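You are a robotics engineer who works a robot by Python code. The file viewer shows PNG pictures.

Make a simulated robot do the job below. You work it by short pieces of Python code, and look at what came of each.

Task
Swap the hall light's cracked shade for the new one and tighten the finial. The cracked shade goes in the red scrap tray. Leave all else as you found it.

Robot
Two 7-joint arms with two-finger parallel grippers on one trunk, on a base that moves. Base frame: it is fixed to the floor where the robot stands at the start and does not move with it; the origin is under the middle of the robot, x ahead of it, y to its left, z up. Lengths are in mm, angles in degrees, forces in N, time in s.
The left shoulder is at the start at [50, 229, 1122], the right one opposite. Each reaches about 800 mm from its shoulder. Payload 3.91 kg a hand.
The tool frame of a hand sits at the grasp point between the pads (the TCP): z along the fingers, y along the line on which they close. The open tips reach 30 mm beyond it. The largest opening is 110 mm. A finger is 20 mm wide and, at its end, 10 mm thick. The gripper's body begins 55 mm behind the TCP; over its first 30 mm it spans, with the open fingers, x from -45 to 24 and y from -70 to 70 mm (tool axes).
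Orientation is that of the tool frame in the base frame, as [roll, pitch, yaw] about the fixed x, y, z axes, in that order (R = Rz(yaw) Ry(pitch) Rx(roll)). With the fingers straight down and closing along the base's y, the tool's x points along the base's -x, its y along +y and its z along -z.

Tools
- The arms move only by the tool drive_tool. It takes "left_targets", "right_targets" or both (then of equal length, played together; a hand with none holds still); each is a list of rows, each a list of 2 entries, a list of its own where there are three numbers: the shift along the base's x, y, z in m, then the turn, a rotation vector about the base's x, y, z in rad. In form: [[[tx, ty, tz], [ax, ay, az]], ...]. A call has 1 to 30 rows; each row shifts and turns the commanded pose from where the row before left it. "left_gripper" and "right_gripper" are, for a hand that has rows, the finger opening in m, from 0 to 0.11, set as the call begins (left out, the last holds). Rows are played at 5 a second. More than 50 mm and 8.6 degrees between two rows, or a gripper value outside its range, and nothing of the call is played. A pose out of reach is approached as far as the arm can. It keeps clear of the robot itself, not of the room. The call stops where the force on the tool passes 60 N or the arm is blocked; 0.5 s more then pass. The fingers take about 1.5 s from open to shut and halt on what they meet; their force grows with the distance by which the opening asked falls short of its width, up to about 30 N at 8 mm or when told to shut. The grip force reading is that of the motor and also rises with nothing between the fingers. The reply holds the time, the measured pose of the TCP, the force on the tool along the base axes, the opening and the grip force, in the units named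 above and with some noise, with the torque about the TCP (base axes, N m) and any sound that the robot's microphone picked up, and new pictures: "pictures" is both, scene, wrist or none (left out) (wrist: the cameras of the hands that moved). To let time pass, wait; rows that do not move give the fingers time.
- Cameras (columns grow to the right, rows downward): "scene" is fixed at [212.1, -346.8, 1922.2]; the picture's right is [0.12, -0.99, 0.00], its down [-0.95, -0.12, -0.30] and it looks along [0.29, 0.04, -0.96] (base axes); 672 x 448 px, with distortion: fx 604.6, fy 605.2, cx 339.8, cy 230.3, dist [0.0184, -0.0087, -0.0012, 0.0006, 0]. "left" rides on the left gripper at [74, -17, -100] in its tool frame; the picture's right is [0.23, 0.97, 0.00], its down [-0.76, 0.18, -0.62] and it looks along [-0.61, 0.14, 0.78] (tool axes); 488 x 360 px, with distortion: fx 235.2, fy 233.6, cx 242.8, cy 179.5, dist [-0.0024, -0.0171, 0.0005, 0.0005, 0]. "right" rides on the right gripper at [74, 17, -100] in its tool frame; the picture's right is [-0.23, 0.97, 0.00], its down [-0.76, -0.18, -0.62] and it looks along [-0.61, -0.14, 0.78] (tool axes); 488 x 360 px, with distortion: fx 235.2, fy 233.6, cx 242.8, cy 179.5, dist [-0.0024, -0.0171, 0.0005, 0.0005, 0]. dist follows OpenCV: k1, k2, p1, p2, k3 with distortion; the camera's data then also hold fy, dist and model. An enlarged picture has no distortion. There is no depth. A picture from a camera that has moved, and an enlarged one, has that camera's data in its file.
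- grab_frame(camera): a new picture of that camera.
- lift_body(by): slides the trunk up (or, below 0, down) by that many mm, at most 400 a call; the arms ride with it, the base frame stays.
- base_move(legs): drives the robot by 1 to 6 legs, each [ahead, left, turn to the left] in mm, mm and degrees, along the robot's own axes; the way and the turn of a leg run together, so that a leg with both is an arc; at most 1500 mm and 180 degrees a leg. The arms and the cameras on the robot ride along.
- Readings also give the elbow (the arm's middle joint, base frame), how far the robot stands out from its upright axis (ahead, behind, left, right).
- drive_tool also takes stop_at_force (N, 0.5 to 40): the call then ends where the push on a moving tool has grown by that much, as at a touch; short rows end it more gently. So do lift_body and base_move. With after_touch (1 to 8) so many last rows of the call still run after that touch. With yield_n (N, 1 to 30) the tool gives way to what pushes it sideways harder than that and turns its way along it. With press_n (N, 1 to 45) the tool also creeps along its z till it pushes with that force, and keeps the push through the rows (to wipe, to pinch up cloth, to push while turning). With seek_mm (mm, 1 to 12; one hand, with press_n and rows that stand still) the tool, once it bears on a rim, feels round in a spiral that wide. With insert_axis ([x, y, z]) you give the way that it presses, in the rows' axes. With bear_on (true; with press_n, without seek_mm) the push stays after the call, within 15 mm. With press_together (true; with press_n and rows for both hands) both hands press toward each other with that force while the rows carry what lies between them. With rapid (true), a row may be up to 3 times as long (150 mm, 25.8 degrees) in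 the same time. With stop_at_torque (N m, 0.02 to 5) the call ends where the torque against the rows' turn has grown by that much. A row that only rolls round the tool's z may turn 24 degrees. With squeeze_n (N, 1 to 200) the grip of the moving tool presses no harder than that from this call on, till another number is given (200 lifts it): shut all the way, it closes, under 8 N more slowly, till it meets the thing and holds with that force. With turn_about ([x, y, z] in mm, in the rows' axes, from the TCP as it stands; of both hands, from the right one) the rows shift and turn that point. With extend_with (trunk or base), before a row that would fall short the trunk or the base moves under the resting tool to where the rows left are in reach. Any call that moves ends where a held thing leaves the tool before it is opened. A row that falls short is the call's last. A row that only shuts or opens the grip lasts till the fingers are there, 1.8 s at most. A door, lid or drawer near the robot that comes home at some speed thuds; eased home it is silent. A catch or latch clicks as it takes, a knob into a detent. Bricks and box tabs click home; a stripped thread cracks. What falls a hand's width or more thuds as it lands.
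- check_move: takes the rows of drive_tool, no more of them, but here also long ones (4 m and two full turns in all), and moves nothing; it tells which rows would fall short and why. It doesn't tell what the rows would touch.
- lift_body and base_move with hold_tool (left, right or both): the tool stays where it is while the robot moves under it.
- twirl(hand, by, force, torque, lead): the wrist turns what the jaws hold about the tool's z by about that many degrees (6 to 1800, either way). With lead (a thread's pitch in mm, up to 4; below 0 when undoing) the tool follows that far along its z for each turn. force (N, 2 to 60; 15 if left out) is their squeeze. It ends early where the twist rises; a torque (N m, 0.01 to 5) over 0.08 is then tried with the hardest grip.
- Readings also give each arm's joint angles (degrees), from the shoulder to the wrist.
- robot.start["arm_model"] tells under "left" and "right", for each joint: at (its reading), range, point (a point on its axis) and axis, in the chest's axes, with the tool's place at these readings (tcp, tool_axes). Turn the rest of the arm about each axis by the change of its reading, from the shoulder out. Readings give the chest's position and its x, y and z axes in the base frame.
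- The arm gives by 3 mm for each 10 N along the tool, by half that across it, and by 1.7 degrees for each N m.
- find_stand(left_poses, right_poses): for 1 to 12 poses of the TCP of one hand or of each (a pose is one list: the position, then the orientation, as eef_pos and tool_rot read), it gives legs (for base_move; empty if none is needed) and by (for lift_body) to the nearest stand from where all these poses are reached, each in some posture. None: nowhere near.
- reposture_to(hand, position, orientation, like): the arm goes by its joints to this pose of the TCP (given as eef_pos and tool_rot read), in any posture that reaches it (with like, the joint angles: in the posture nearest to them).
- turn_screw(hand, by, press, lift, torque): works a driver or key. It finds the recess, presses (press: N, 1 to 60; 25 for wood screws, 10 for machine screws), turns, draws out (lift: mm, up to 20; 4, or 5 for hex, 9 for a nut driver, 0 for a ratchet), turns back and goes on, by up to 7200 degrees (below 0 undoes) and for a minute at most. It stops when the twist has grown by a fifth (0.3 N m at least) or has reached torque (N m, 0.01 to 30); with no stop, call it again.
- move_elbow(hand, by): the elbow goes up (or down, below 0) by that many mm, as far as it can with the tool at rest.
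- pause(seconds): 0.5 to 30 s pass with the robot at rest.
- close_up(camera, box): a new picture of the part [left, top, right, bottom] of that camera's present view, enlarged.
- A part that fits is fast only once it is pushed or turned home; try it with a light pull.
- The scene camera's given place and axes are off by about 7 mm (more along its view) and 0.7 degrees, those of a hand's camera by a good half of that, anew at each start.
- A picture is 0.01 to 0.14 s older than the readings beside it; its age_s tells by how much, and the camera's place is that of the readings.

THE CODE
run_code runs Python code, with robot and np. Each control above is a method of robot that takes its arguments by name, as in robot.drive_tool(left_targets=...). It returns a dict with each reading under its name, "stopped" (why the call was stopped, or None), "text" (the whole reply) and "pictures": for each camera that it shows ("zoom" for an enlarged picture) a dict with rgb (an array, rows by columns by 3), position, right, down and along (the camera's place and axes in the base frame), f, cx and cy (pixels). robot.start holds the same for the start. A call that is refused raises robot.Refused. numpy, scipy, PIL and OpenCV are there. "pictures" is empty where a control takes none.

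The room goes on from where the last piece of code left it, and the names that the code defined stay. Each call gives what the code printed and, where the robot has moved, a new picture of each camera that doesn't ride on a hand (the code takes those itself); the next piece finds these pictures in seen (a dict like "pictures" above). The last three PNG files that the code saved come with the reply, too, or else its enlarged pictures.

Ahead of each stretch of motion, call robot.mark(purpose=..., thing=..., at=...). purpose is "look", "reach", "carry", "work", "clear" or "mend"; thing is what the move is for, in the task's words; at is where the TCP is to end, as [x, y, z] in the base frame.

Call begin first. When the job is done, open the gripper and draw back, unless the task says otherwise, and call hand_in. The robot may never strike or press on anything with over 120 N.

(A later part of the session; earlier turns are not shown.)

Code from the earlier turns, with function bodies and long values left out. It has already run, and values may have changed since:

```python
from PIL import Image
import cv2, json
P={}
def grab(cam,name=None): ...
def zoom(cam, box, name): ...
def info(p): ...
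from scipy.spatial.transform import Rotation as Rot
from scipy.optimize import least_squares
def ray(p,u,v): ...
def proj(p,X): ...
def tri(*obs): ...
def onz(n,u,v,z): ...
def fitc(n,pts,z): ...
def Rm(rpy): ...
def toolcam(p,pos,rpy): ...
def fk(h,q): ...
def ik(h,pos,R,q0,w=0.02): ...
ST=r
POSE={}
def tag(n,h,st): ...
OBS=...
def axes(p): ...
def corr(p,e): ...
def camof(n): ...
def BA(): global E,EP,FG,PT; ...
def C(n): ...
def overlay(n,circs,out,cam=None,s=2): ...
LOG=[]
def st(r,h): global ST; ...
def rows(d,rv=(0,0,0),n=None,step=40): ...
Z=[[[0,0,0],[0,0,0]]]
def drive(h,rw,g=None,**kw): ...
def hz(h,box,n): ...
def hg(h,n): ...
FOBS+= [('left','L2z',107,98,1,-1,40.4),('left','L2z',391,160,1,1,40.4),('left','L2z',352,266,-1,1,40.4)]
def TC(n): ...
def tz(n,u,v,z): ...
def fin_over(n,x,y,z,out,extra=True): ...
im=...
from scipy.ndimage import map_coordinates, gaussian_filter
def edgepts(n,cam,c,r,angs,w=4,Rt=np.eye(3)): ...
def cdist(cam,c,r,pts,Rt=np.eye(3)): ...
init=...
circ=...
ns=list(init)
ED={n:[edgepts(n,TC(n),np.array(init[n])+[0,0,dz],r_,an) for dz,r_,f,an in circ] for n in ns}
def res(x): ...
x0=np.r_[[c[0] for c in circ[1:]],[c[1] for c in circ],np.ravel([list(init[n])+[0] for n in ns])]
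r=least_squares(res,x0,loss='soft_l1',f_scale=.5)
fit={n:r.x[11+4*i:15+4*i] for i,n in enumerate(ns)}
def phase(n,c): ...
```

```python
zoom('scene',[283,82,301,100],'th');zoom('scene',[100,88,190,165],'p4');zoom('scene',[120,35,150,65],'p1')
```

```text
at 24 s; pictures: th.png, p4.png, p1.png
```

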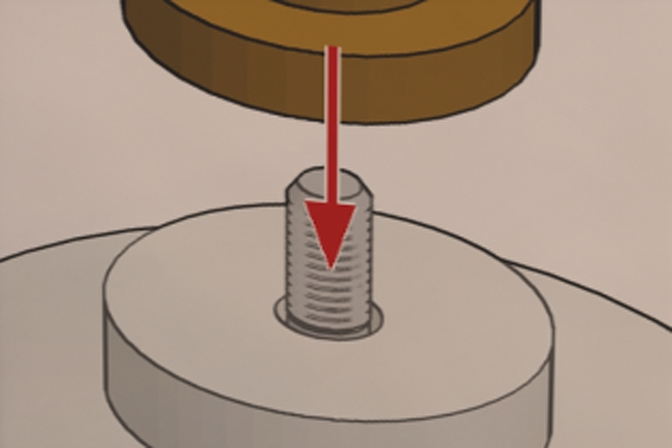

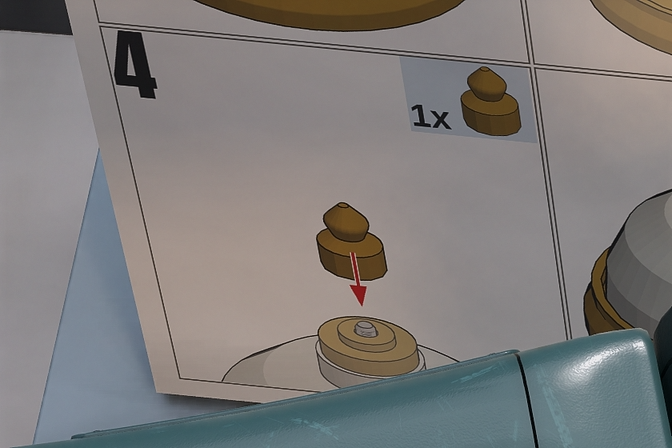

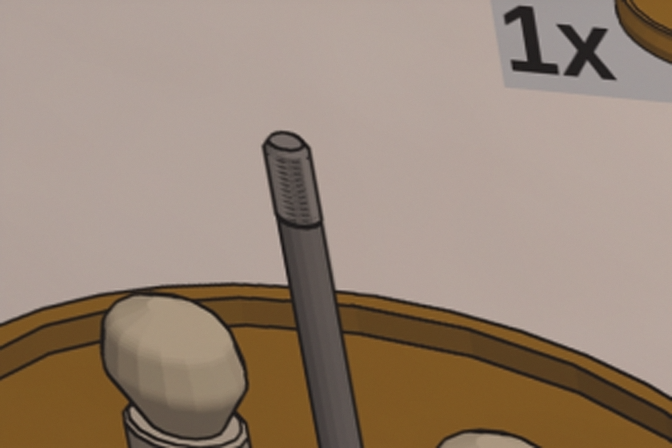

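```python
G=dict(dz=np.r_[0,r.x[:5]],rs=r.x[5:11])
def fitstack(n,c0,rise0=0,show=True):
    c=np.array(c0,float);rise=rise0
    for w in (6,3):
        ed=[edgepts(n,TC(n),c+[0,0,G['dz'][j]-circ[j][2]*rise],G['rs'][j],circ[j][3],w=w) for j in range(6)]
        f=lambda x:np.concatenate([cdist(TC(n),x[:3]+[0,0,G['dz'][j]-circ[j][2]*x[3]],G['rs'][j],ed[j]) for j in range(6) if len(ed[j])])
        s=least_squares(f,np.r_[c,rise],loss='soft_l1',f_scale=.5);c=s.x[:3];rise=s.x[3]
    print(n,'axis',c.round(2),'rise',round(rise,2),'res',np.median(np.abs(s.fun)).round(2))
    phase(n,c+[0,0,19.1-rise])
    if show: overlay(n,[(c[0],c[1],c[2]+G['dz'][j]-circ[j][2]*rise,G['rs'][j]) for j in range(6)],'o',cam=TC(n))
    return c,rise
robot.mark(purpose='mend',thing='finial',at=[527,-156,993])
drive('left',rows([0.3,-0.1,-4.3],n=2))
drive('left',Z*2,g=0,squeeze_n=200)
hz('left',[170,85,320,200],'L6z')
robot.mark(purpose='work',thing='finial',at=[527,-156,993])
drive('left',[[[0,0,0.000017],[0,0,np.radians(5)]]]*9,stop_at_torque=0.6)
hz('left',[170,85,320,200],'L7z');zoom('scene',[195,170,315,290],'s7')
fitstack('L6z',[0,0,-3],show=False);fitstack('L7z',[0,0,-3])
```

```text
t 25.0 left pos [528.1, -154.9, 993.4] rot [-179.6, -0.1, -47.3] F [1.2, -0.1, 0.6] M [-0.03, 0.03, 0.03] w 36.8 gf 0.0 q [104.0, 7.4, -97.9, 77.7, -75.6, 87.2, 21.7] stop None
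   > left joints allow a turn about the tool's z of: [190.0, -170.0]
t 26.0 left pos [528.1, -154.8, 993.4] rot [-179.6, -0.1, -47.3] F [-0.1, 0.1, -0.2] M [-0.01, 0.0, 0.02] w 22.9 gf 29.6 q [104.0, 7.4, -97.9, 77.7, -75.6, 87.2, 21.7] stop None
   > left_mean force: [-0.22, -0.08, 0.14]
   > right_mean force: [-0.1, -0.26, 0.19]
   > left joints allow a turn about the tool's z of: [190.0, -170.0]
t 28.2 left pos [528.4, -154.5, 993.5] rot [-179.6, -0.1, -2.6] F [-0.1, 4.4, 0.9] M [0.0, -0.05, -0.04] w 22.9 gf 30.5 q [105.8, 6.8, -100.6, 77.2, -73.0, 85.8, 65.6] stop None
   > left joints allow a turn about the tool's z of: [240.0, -110.0]
L6z axis [ 0.42 -0.21 -3.18] rise -0.04 res 0.24
L6z N 20 err 0.079 tool phase 4.5 world phase 2.2
L7z axis [ 0.78 -0.32 -3.76] rise -0.04 res 0.37
L7z N 20 err 0.04 tool phase 4.5 world phase 10.9
at 28 s; pictures: scene, L7z.png, s7.png, o.png
```

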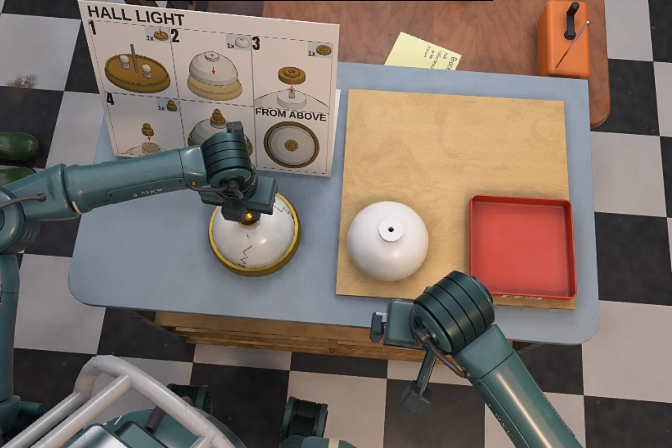

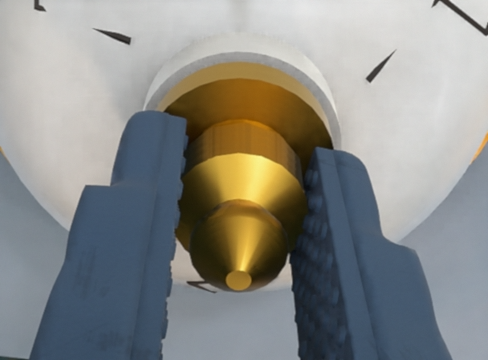

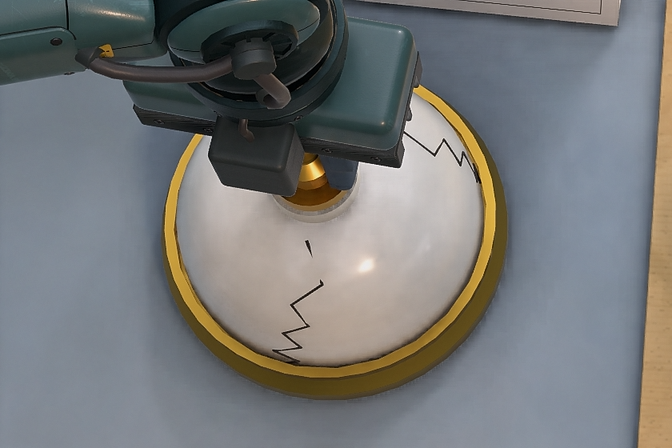

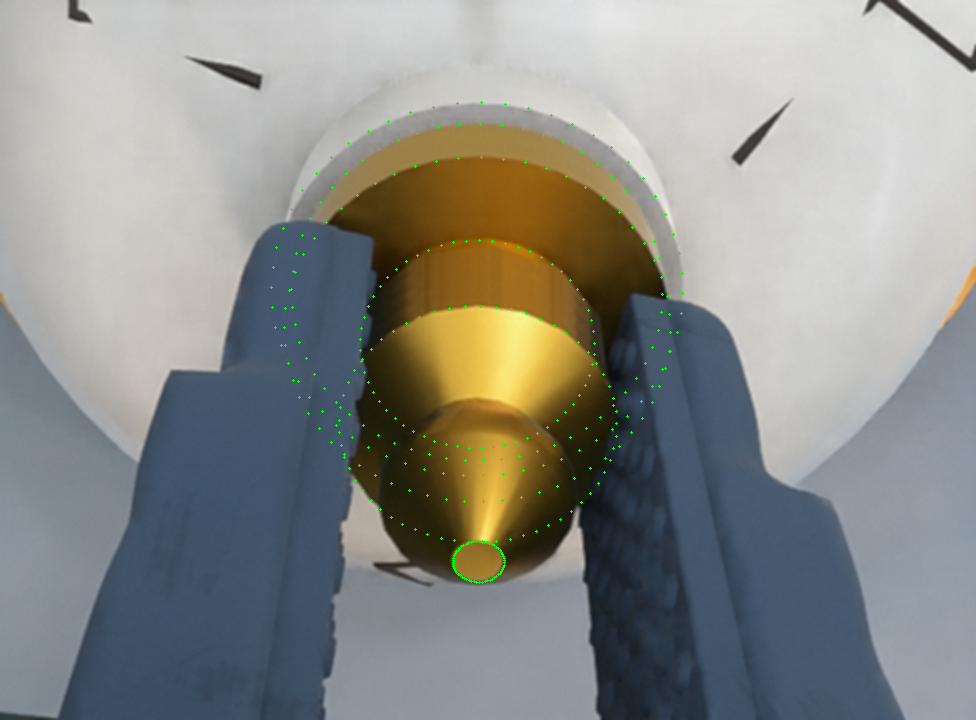

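```python
drive('left',[[[0,0.00008,0.00007],[0,0,np.radians(19)]]]*5,stop_at_torque=0.18)
hz('left',[170,85,320,200],'L8z');zoom('scene',[195,170,315,290],'s8')
fitstack('L8z',[0.5,0,-3.3])
```

```text
t 29.6 left pos [527.8, -152.8, 993.2] rot [-179.6, -0.2, 92.8] F [1.6, 3.5, -0.3] M [0.06, -0.05, -0.01] w 22.9 gf 30.3 q [111.9, 5.6, -109.4, 77.3, -64.2, 79.6, 158.2] stop None
   > left joints allow a turn about the tool's z of: [330.0, -30.0]
L8z axis [ 0.54 -0.2  -3.04] rise 0.22 res 0.32
L8z N 20 err 0.055 tool phase 5.0 world phase 15.8
at 30 s; pictures: scene, L8z.png, s8.png, o.png
```

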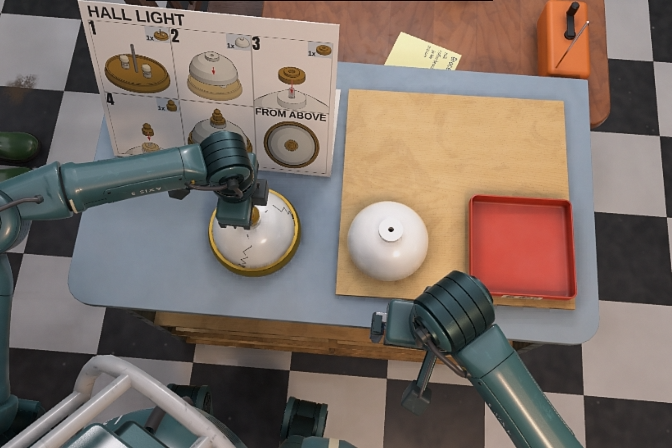

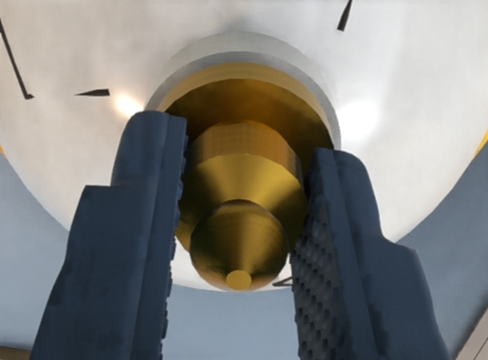

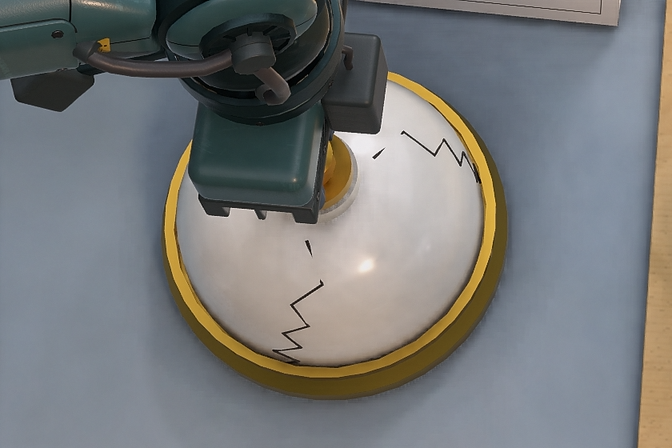

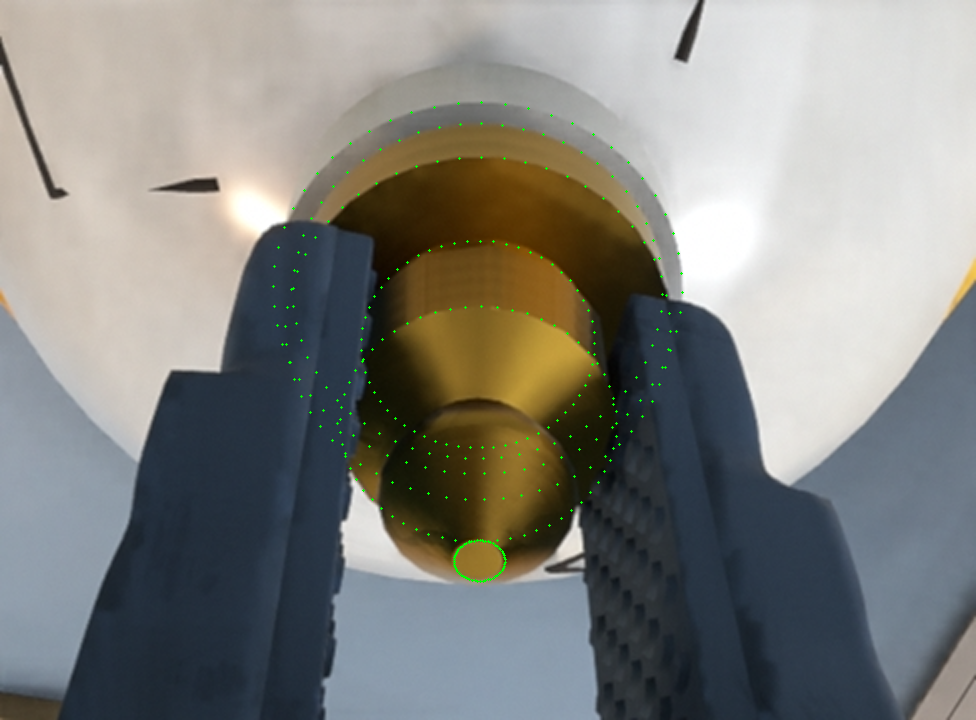

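```python
robot.mark(purpose='work',thing='finial',at=[527,-154,1000])
r=robot.twirl(hand='left',by=-1800,force=20,lead=-1.25);st(r,'left')
hz('left',[170,85,320,200],'L9z');zoom('scene',[195,170,315,290],'s9');hz('right',[420,130,480,185],'R9z')
```

```text
t 73.4 left pos [527.0, -154.8, 1003.1] rot [179.7, 0.0, 101.7] F [0.3, -0.7, -0.6] M [-0.02, -0.02, 0.03] w 23.6 gf 18.0 q [102.1, 7.7, -93.7, 77.5, -78.3, 90.4, 171.3] stop it has come off its thread and is still held
   > fingers rolled: -1090.0
   > strokes: 7
   > stopped: it has come off its thread and is still held
at 73 s; pictures: scene, L9z.png, s9.png, R9z.png
```

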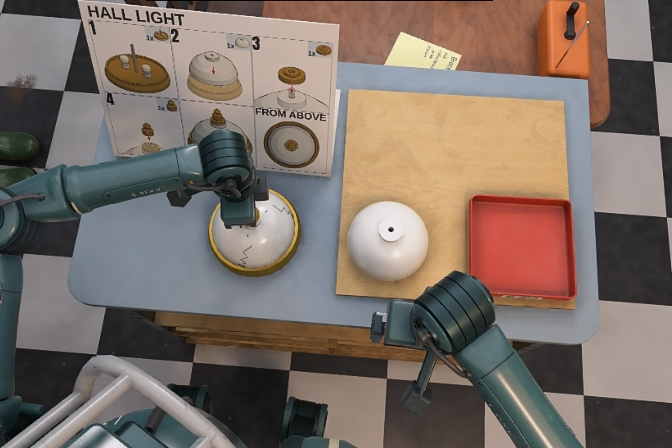

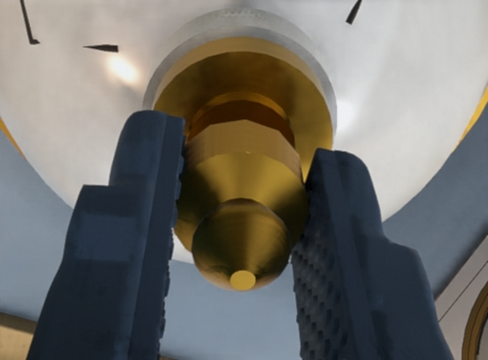

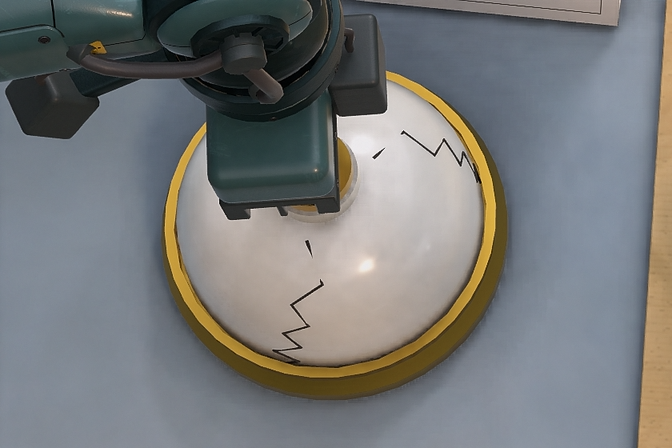

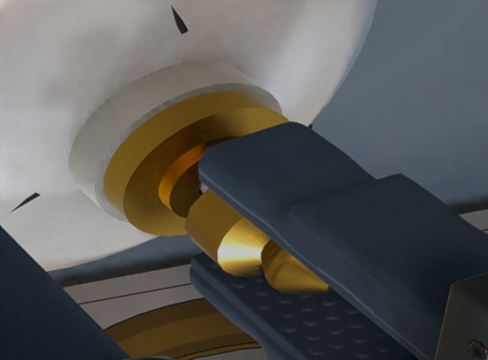

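```python
L_OFF=(np.array(ST['left_eef_pos']),np.array(ST['left_tool_rot']),np.array(ST['left_joint angles']))
print(tz('L9z',242.5,280,-3.5))
def fitcircs(n,c0,cs,ws=(8,4,3),cam=None,fixz=False,out='o',sign=1):
    cam=cam or TC(n);c=np.array(c0,float)
    for w in ws:
        ed=[edgepts(n,cam,c+[0,0,sign*dz],r_,an,w=w) for dz,r_,an in cs]
        f=lambda x:np.r_[np.concatenate([cdist(cam,x+[0,0,sign*dz],r_,e) for (dz,r_,an),e in zip(cs,ed) if len(e)]),[1000*(x[2]-c0[2])]*(200 if fixz else 0)]
        s=least_squares(f,c,loss='soft_l1',f_scale=.5);c=s.x
    print(n,c.round(2),'res',np.median(np.abs(s.fun[:sum(len(e) for e in ed)])).round(2),[len(e) for e in ed])
    if out: overlay(n,[(c[0],c[1],c[2]+sign*dz,r_) for dz,r_,an in cs],out,cam=cam)
    return c
FIN=[(0,2.02,np.arange(0,360,15)),(19.1,12.33,np.arange(-70,50,4))]
CAPN=[(35.02,18.77,np.arange(-60,45,4)),(42.9,18.82,np.arange(-60,45,4)),(42.9,20.83,np.arange(-60,45,4))]
f9=fitcircs('L9z',tz('L9z',242.5,280,-3.5),FIN,out='o1');c9=fitcircs('L9z',[0,0,6.5],CAPN,out='o2')
ch=np.array(ST['chest position']);q0=np.array(ST['right_joint angles'])
qg,e,m=ik('right',np.array([527,-155,1075])-ch,Rm([180,0,150]),np.array([112,15,-104,85,-68,86,-85.]));print(qg.round(0),e,m)
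for t in np.linspace(0,1,11):
    p,R,pts=fk('right',q0+(qg-q0)*t);print((p+ch).round(0),R[:,2].round(2),(pts[3]+ch).round(0))
d=np.array([527,-155,1075])-ST['right_eef_pos']
print(robot.check_move(right_targets=[[[0,0,0],[0,0,0]],[(d/1000).tolist(),[0,0,np.radians(-30)]]],left_targets=[[[-0.02,0.21,0.05],[0,0,0]],[[0,0,0],[0,0,0]]])['text'])
```

```text
[ 0.84  0.25 -3.5 ]
L9z [ 1.37  0.04 -4.3 ] res 0.44 [24, 23]
L9z [  6.05  -1.93 -12.85] res 1.21 [7, 22, 20]
[ 116.   14. -101.   79.  -64.   91.  -87.] 0.00012583291065676694 24.313974241933508
[ 323. -444. 1173.] [ 0.  0. -1.] [ 107. -632. 1272.]
[ 337. -477. 1161.] [ 0.05  0.22 -0.97] [  93. -655. 1218.]
[ 359. -492. 1140.] [ 0.08  0.42 -0.9 ] [ 101. -668. 1162.]
[ 388. -486. 1115.] [ 0.07  0.58 -0.82] [ 130. -669. 1114.]
[ 424. -455. 1094.] [ 0.01  0.68 -0.74] [ 174. -658. 1080.]
[ 457. -405. 1082.] [-0.08  0.72 -0.69] [ 228. -637. 1066.]
[ 483. -341. 1077.] [-0.17  0.69 -0.7 ] [ 283. -605. 1073.]
[ 497. -275. 1076.] [-0.23  0.6  -0.77] [ 331. -565. 1100.]
[ 504. -216. 1074.] [-0.24  0.45 -0.86] [ 365. -519. 1144.]
[ 512. -175. 1071.] [-0.16  0.24 -0.96] [ 380. -468. 1197.]
[ 527. -155. 1075.] [ 0.  0. -1.] [ 375. -414. 1253.]
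right hand would fall short: row 2 (row 2: joint 2 at its end (1 is at the shoulder); short by 117.0 mm and 9.0 degrees; the last pose is in reach with the trunk moved by -150.0 mm; with extend_with the robot looks for a place from which the rows are in reach)
at 73 s; pictures: scene, o1.png, o2.png
```

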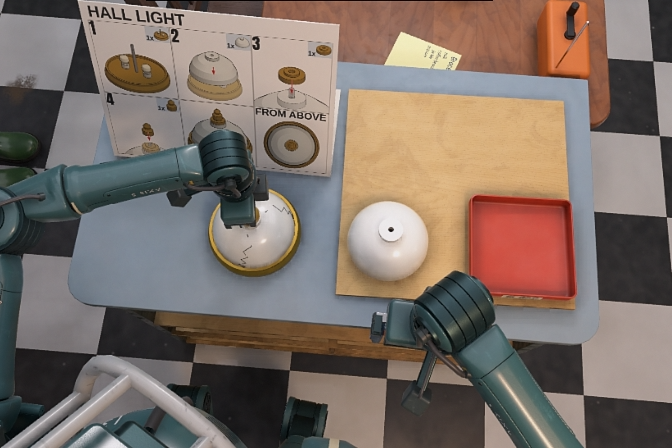

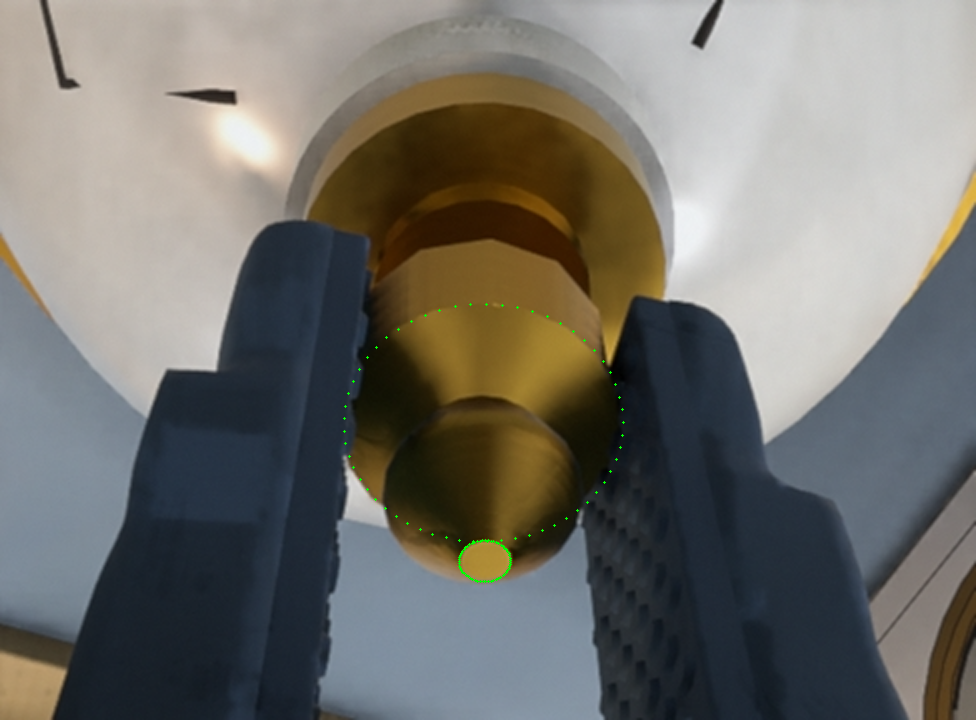

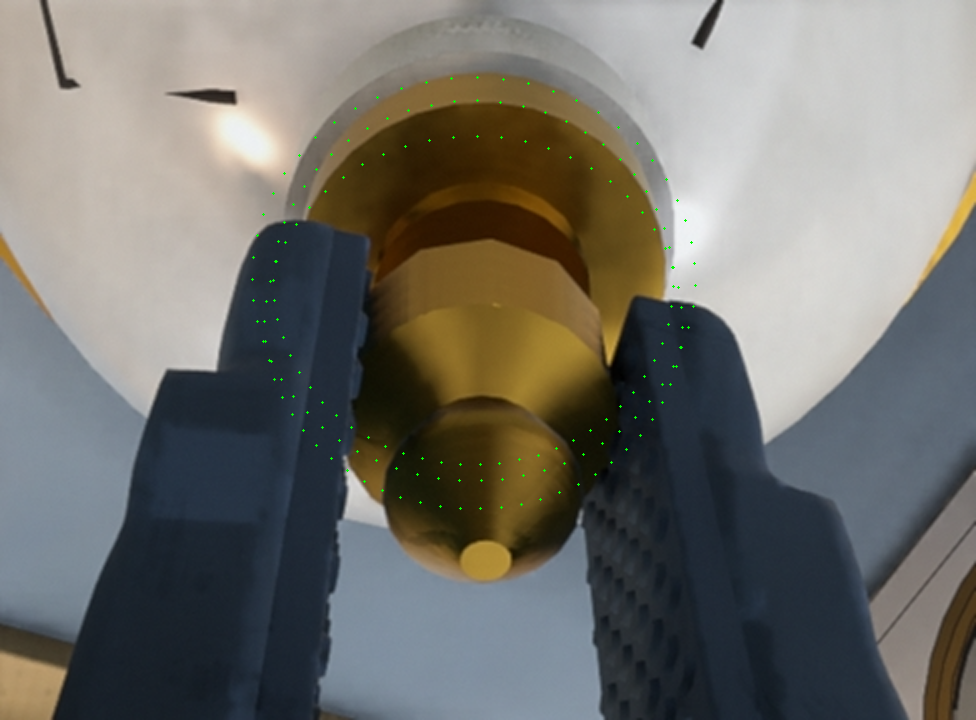

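```python
c9=fitcircs('L9z',[0.8,-0.3,6.5],CAPN,ws=(4,3),out=None)
from scipy.interpolate import PchipInterpolator
def path(wps,rv=(0,0,0),n=None,step=42,rot_span=(0,1),blend=25):
    W=np.vstack([[0,0,0],np.array(wps,float)]);pts=[W[0]]
    for i in range(1,len(W)-1):
        a,b,c=W[i-1],W[i],W[i+1];la=np.linalg.norm(b-a);lc=np.linalg.norm(c-b)
        p0=b+(a-b)*min(blend,la/2)/la;p2=b+(c-b)*min(blend,lc/2)/lc
        pts+=[(1-t)**2*p0+2*t*(1-t)*b+t*t*p2 for t in np.linspace(0,1,10)]
    pts=np.array(pts+[W[-1]]);L=np.r_[0,np.cumsum(np.linalg.norm(np.diff(pts,axis=0),axis=1))]
    if n is None: n=int(max(3,np.ceil(1.5*L[-1]/step)))
    t=np.linspace(0,1,n+1);s=3*t**2-2*t**3
    X=np.c_[[np.interp(s*L[-1],L,pts[:,k]) for k in range(3)]].T
    u=np.clip((t-rot_span[0])/(rot_span[1]-rot_span[0]),0,1);u=3*u**2-2*u**3
    return [[(d/1000).tolist(),(np.radians(rv)*k).tolist()] for d,k in zip(np.diff(X,axis=0),np.diff(u))]
robot.mark(purpose='carry',thing='finial',at=[507,55,1048])
drive('left',path([[0,0,45],[-20,210,45]]))
hz('left',[170,85,320,200],'L10z')
zoom('scene',[225,190,273,238],'s10')
robot.mark(purpose='reach',thing='cap on the shade',at=[527,-155,1070])
r=robot.reposture_to(hand='right',position=[527,-155,1070],orientation=[180,0,150],like=qg.tolist());st(r,'right')
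hg('right','R10');hz('right',[190,55,310,145],'R10z')
```

```text
L9z [ 1.11 -1.54  4.06] res 0.91 [9, 12, 20]
t 75.6 left pos [508.0, 53.8, 1045.9] rot [179.7, 0.0, 101.7] F [0.4, 0.2, -0.2] M [0.0, 0.0, -0.01] w 22.9 gf 27.5 q [106.5, 43.0, -90.9, 99.6, -76.6, 97.9, 159.3] stop None
   > left joints allow a turn about the tool's z of: [330.0, -10.0]
t 80.1 right pos [527.2, -154.2, 1070.4] rot [179.9, -0.4, 150.2] F [-0.5, 0.8, 0.1] M [-0.02, 0.02, 0.03] w 109.9 gf 0.1 q [114.2, 13.9, -99.3, 79.4, -66.1, 91.2, -86.3] stop None
at 80 s; pictures: scene, s10.png, R10.png, R10z.png
```

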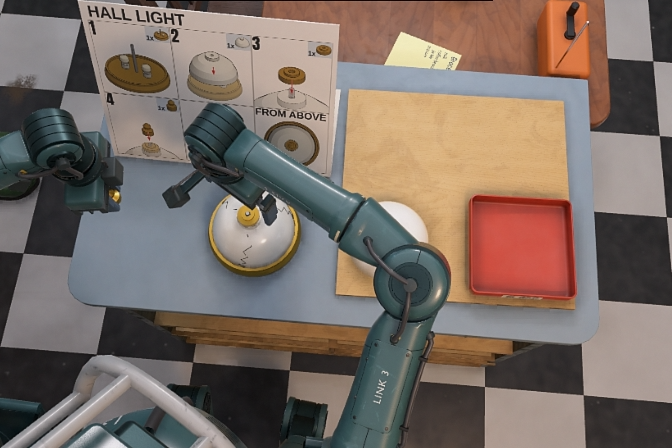

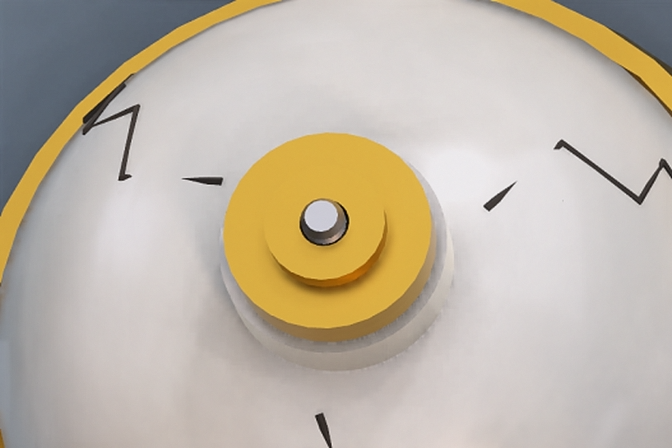

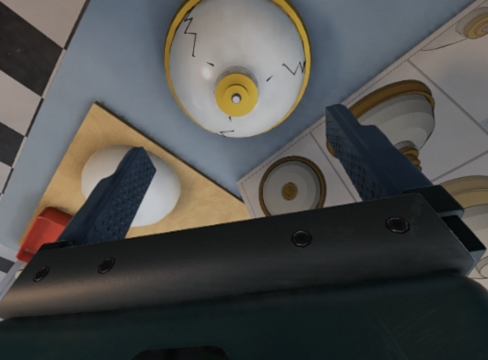

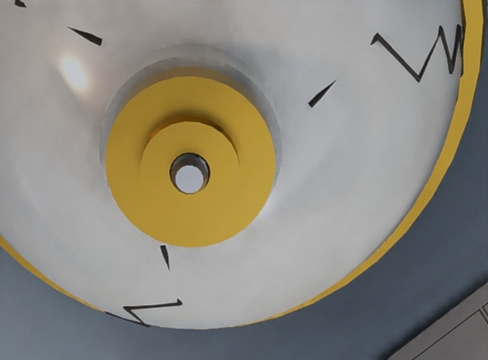

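```python
OBS.update({'rod':[('s10',321,216),('R10z',188.5,179.5)],'Aw2':[('s10',319,414),('R10z',101,42),('R9z',185,32)],'Bw2':[('s10',486,208),('R10z',163,247),('R9z',38,194)],'Cw2':[('s10',222,181),('R10z',311,105)]})
BA()
def intool(n,X):
    q=C(n);t=TC(n);return axes(t)@np.linalg.solve(axes(q),X-q['position'])+t['position']
def toworld(n,X):
    q=C(n);t=TC(n);return axes(q)@np.linalg.solve(axes(t),X-t['position'])+q['position']
print('rod',intool('R10z',PT['rod']),'tcp',toworld('R10z',np.zeros(3)))
CAP=[(0,18.77,np.arange(0,360,6))]
c=fitcircs('R10z',tz('R10z',190,160,109),CAP,ws=(4,3));print(toworld('R10z',c))
def wz(n,u,v,z):
    o,d=ray(C(n),u,v);return (o+d*(z-o[2])/d[2]).round(1)
print(wz('s10',327.5,230,961.4),wz('fin',330.5,230.5,961.4))
```

```text
cost 28.893531181326125 65 max 2.348915638083136
scene [ -0.46  -1.27 -11.69   0.47   0.2   -0.19]
left [-0.65  1.15  7.17 -0.14  0.1   0.06]
right [ 5.87  1.61  3.22 -0.25  0.06  0.03]
FG [ 9.84 30.04  1.03]
{'tip': [526.3, -154.8, 996.1], 'hole': [536.6, -399.4, 942.6], 'Aw': [497.2, -155.3, 941.3], 'Bw': [540.9, -179.7, 940.4], 'Bs': [547.2, -184.1, 938.5], 'Bz': [557.6, -190.6, 933.6], 'Cw': [540.6, -130.0, 940.6], 'Cz': [541.5, -109.5, 933.2], 'bc': [427.8, -316.5, 866.5], 'rod': [526.5, -154.1, 968.4], 'Aw2': [497.6, -154.5, 939.9], 'Bw2': [541.3, -178.6, 939.9], 'Cw2': [541.0, -128.5, 937.9]}
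rod [  0.26924967   0.26155726 101.8477213 ] tcp [ 527.04556648 -154.67265864 1070.23033649]
R10z [  3.51   1.31 104.57] res 0.88 [35]
[ 524.23707754 -151.57362054  965.66237799]
[ 526.3 -154.4  961.4] [ 526.2 -154.9  961.4]
at 80 s; pictures: o.png
```

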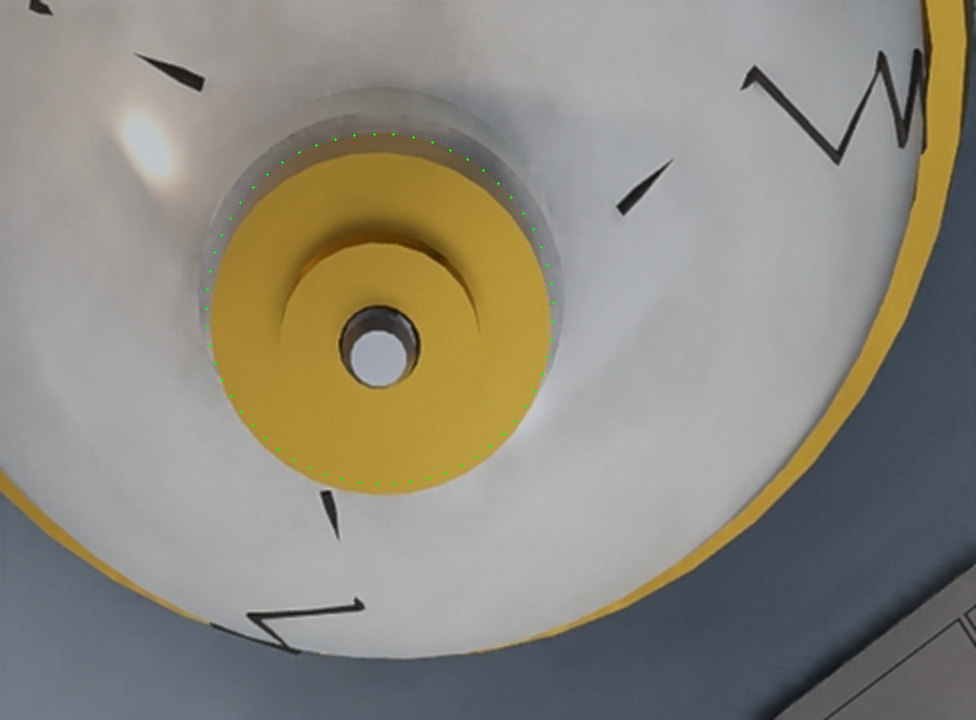

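```python
def rvto(h,rpy,r=None):
    r=r or ST;return np.degrees(Rot.from_matrix(Rm(rpy)@Rm(r[h+'_tool_rot']).T).as_rotvec())
robot.mark(purpose='reach',thing='cap on the shade',at=[526.5,-154,985])
drive('right',rows([-0.5,0.4,-70],rvto('right',[180,0,150])*0.85,n=5),g=54)
hz('right',[170,85,320,200],'R11z')
print(proj(TC('R11z'),[[0,0,31.8],[0,0,38.8]]))
```

```text
t 81.4 right pos [528.3, -155.6, 1000.0] rot [180.0, 0.5, 149.7] F [0.7, 0.1, 0.3] M [0.01, -0.03, 0.03] w 54.6 gf 0.0 q [108.3, 15.0, -102.8, 84.4, -72.0, 84.3, -83.2] stop None
   > right joints allow a turn about the tool's z of: [280.0, -90.0]
[[207.33811139 173.20810345]
 [208.37111542 156.59235636]]
at 81 s; pictures: scene, R11z.png
```

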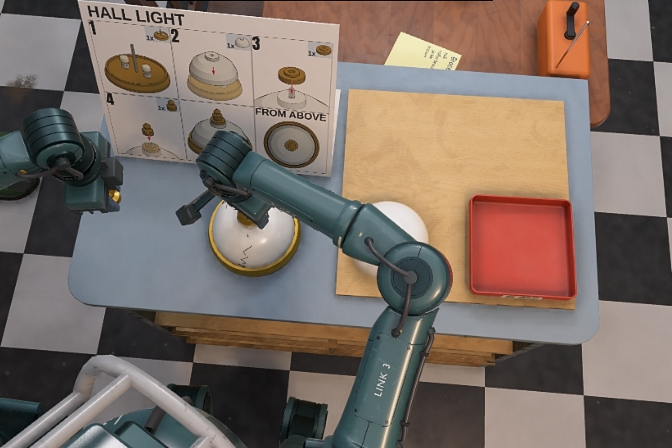

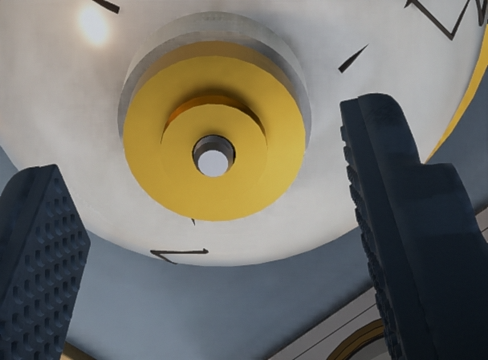

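```python
OBS['rod'].append(('R11z',213,163));OBS['Aw2'].append(('R11z',118,11));OBS['Cw2'].append(('R11z',341,70))
FOBS+=[('right','R11z',56,164,1,-1,54.5),('right','R11z',91,243,-1,-1,54.5),('right','R11z',340,102,1,1,54.5)]
BA()
for h,n,u,v,sx,sy,w in FOBS:
    if h=='right': print(n,(proj(TC(n),[sx*FG[0],sy*(w/2+FG[2]),FG[1]])[0]-[u,v]).round(1))
rt=intool('R11z',PT['rod']);print('rod',rt,'tcp',toworld('R11z',np.zeros(3)))
c=fitcircs('R11z',rt+[0,0,7.3],CAP,ws=(3,2))
```

```text
cost 31.0715390085796 77 max 2.3225627793806005
scene [ -0.35  -1.09 -11.96   0.5    0.2   -0.18]
left [-0.67  1.04  7.41 -0.19  0.11  0.06]
right [ 5.81  1.55  3.41 -0.28  0.08  0.04]
FG [ 9.81 29.94  0.91]
{'tip': [526.8, -154.7, 996.0], 'hole': [537.1, -399.4, 942.3], 'Aw': [497.7, -155.1, 941.0], 'Bw': [541.4, -179.5, 940.2], 'Bs': [547.7, -184.0, 938.3], 'Bz': [558.1, -190.5, 933.4], 'Cw': [541.1, -129.8, 940.5], 'Cz': [542.0, -109.4, 933.0], 'bc': [428.3, -316.5, 866.1], 'rod': [527.0, -154.0, 968.2], 'Aw2': [498.0, -154.4, 939.9], 'Bw2': [541.8, -178.6, 939.8], 'Cw2': [541.5, -128.4, 938.0]}
Rt1 [-0.1  0.3]
Rt1 [0.9 1.8]
Rt2 [0.1 1. ]
Rt2 [ 0.4 -3.1]
R11z [-0.4 -0.4]
R11z [-0.3  0.8]
R11z [ 0.8 -0.3]
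rod [ 1.39413248  1.41444884 32.84561156] tcp [ 527.27731327 -155.82617194 1001.04016341]
R11z [ 2.06  1.68 39.4 ] res 0.2 [60]
at 81 s; pictures: o.png
```

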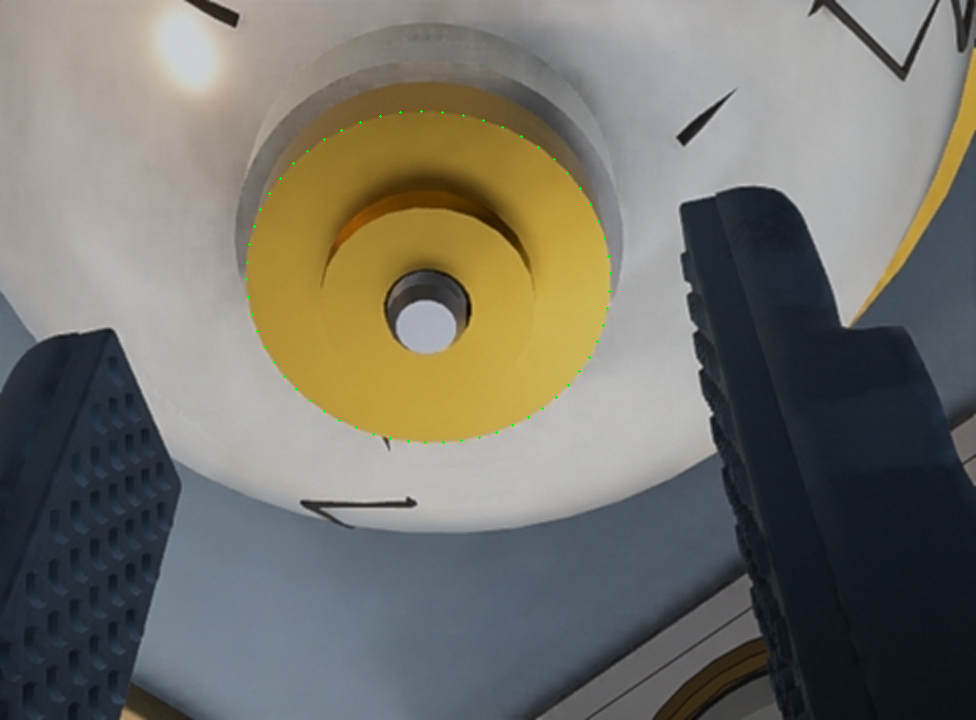

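```python
def t2b(h,v): return Rm(ST[h+'_tool_rot'])@np.array(v,float)
drive('right',rows(t2b('right',[1.6,1.5,16.0]),rvto('right',[180,0,150])*0.4,n=3))
hz('right',[170,85,320,200],'R12z')
c=fitcircs('R12z',[0,0,23.8],CAP,ws=(7,3,2))
for z in (855,860,865): print(z,[wz('S0',u,v,z) for u,v in [(270,317),(336,322),(336,294),(342,200),(310,288)]])
def fitw(n,pts,z):
    X=np.array([wz(n,u,v,z) for u,v in pts])[:,:2]
    r=least_squares(lambda q:np.linalg.norm(X-q[:2],axis=1)-q[2],[*X.mean(0),20]); return r.x.round(1),np.abs(r.fun).max().round(2)
for z in (855,860,865,870): print(z,fitw('lamp',[(510,235),(340,399),(460,348),(240,367)],z),fitw('Lz',[(395,205),(205,20),(330,84),(270,37)],z))
```

```text
t 82.4 right pos [526.3, -153.0, 983.1] rot [-179.9, 0.4, 149.7] F [0.3, -0.2, -0.3] M [-0.02, 0.0, -0.02] w 54.6 gf 0.1 q [106.9, 14.3, -103.5, 84.7, -73.2, 82.8, -82.4] stop None
   > right joints allow a turn about the tool's z of: [280.0, -90.0]
R12z [-0.86 -1.36 23.49] res 0.22 [60]
855 [array([ 375. , -204.9,  855. ]), array([ 380.8, -323.2,  855. ]), array([ 431.2, -316.9,  855. ]), array([ 612.8, -305.4,  855. ]), array([ 436.3, -268.6,  855. ])]
860 [array([ 374.3, -205.5,  860. ]), array([ 380. , -323.3,  860. ]), array([ 430.2, -317. ,  860. ]), array([ 610.9, -305.6,  860. ]), array([ 435.2, -268.9,  860. ])]
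865 [array([ 373.5, -206.2,  865. ]), array([ 379.2, -323.4,  865. ]), array([ 429.1, -317.1,  865. ]), array([ 609. , -305.8,  865. ]), array([ 434.2, -269.3,  865. ])]
855 (array([ 526.7, -156.4,   82.8]), np.float64(0.3)) (array([ 541.6, -166.5,   98.1]), np.float64(0.82))
860 (array([ 525.3, -157.3,   82.4]), np.float64(0.27)) (array([ 539.6, -164.8,   96.7]), np.float64(0.8))
865 (array([ 523.8, -158.2,   82. ]), np.float64(0.3)) (array([ 537.8, -163.1,   95.4]), np.float64(0.8))
870 (array([ 522.4, -159. ,   81.7]), np.float64(0.29)) (array([ 536. , -161.5,   94.2]), np.float64(0.82))
at 82 s; pictures: scene, R12z.png, o.png
```

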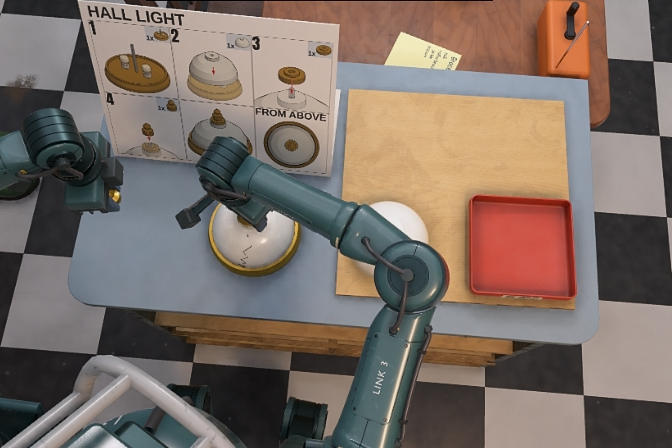

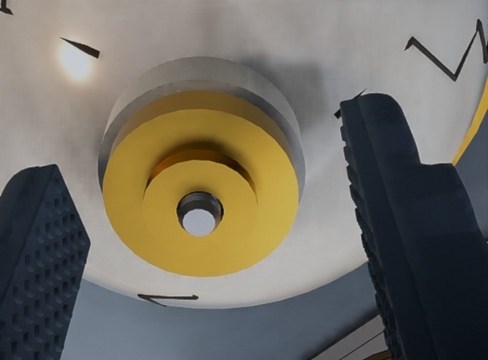

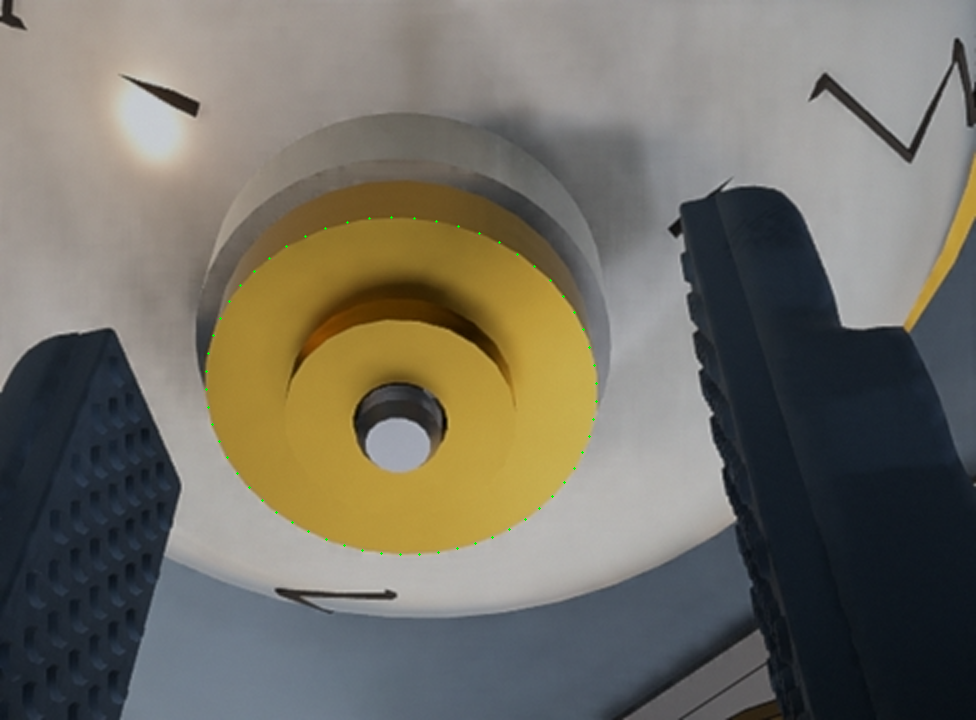

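```python
drive('right',rows(t2b('right',[-0.7,-1.1,0]),n=2)+Z,g=0,squeeze_n=15)
hz('right',[170,85,320,200],'R13z');R_CAP=ST
c13=fitcircs('R13z',[0,0,23.5],CAP,ws=(7,3,2))
```

```text
t 84.0 right pos [525.7, -155.1, 985.1] rot [-179.8, 0.1, 150.1] F [0.7, -0.2, 0.4] M [0.0, 0.0, 0.0] w 37.2 gf 13.2 q [106.8, 14.7, -103.4, 85.0, -73.0, 83.0, -82.9] stop None
   > right joints allow a turn about the tool's z of: [280.0, -90.0]
R13z [-0.76  0.1  23.34] res 0.2 [52]
at 84 s; pictures: scene, R13z.png, o.png
```

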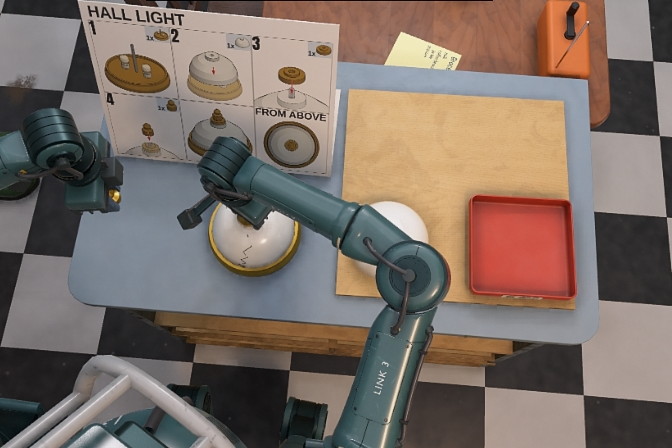

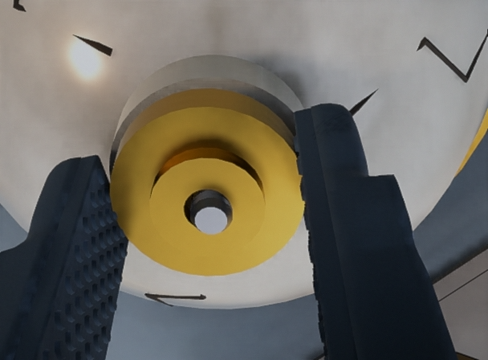

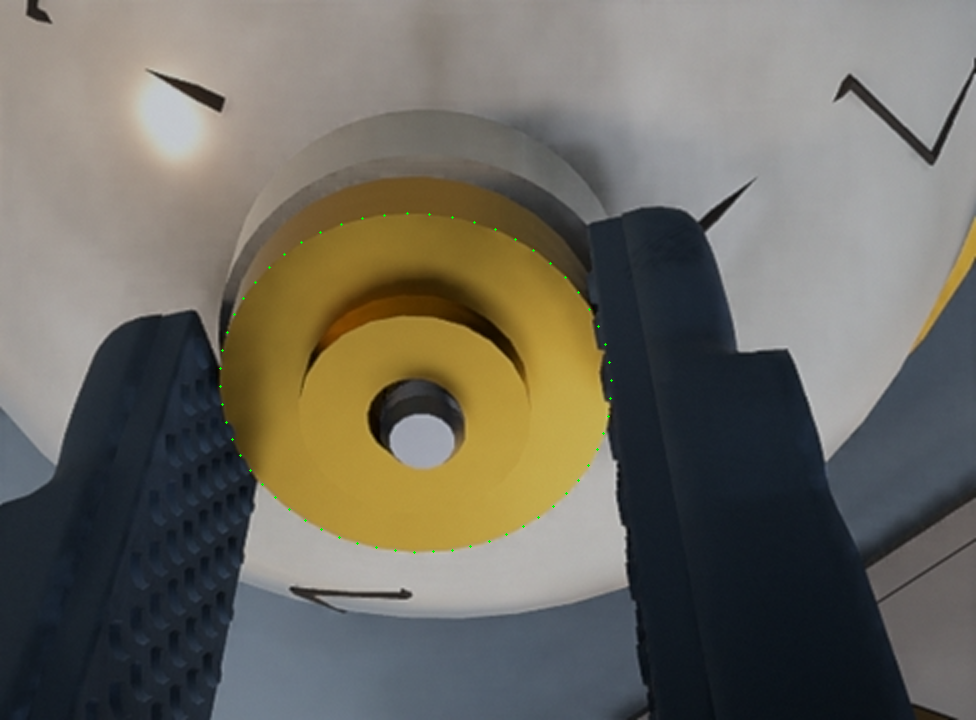

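```python
rw=path([[0,0,42],[-91,-113,42],[-91,-113,-83]],blend=24,n=13)
print(robot.check_move(right_targets=rw)['text'])
robot.mark(purpose='carry',thing='cap on the shade',at=[435,-268,888])
drive('right',rw)
hz('right',[170,85,320,200],'R14z');hg('right','R14')
```

```text
every row is in reach
t 86.9 right pos [434.7, -265.5, 901.8] rot [-179.7, 0.1, 150.1] F [-0.1, -1.1, -0.6] M [-0.01, -0.01, -0.01] w 37.2 gf 13.7 q [103.5, 38.6, -111.7, 117.3, -86.5, 73.9, -74.0] stop None
   > right joints allow a turn about the tool's z of: [250.0, -90.0]
at 87 s; pictures: scene, R14z.png, R14.png
```

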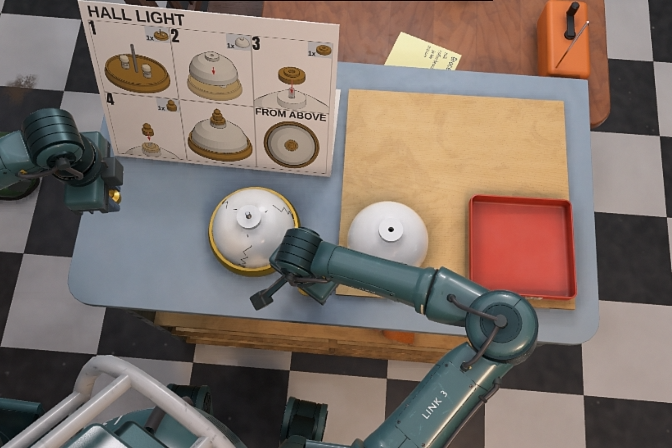

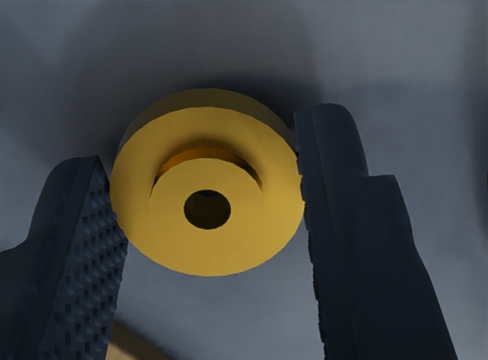

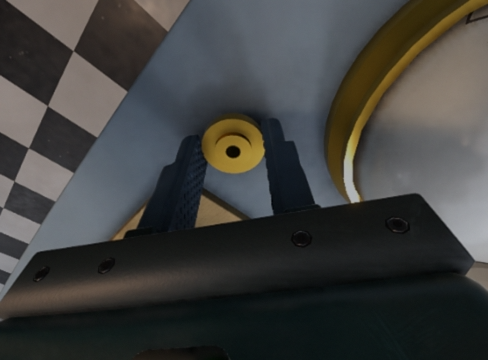

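```python
drive('right',[[[0,0,-0.002],[0,0,0]]]*14,stop_at_force=2.5)
hz('right',[170,85,320,200],'R15z');R_CAPDOWN=ST
zoom('scene',[225,190,273,238],'s15')
```

```text
t 88.7 right pos [433.8, -267.9, 892.8] rot [-179.7, 0.2, 150.1] F [0.4, -0.2, -0.3] M [-0.01, -0.01, 0.02] w 37.2 gf 13.7 q [102.5, 38.7, -112.2, 117.3, -87.8, 73.2, -73.8] stop stopped in row 6 (right hand): the force on the tool changed by as much as was asked; the commanded pose now lies on the row's line, as far along as the tool got
   > right joints allow a turn about the tool's z of: [250.0, -90.0]
   > stopped in row 6 (right hand): the force on the tool changed by as much as was asked; the commanded pose now lies on the row's line, as far along as the tool got
at 89 s; pictures: scene, R15z.png, s15.png
```

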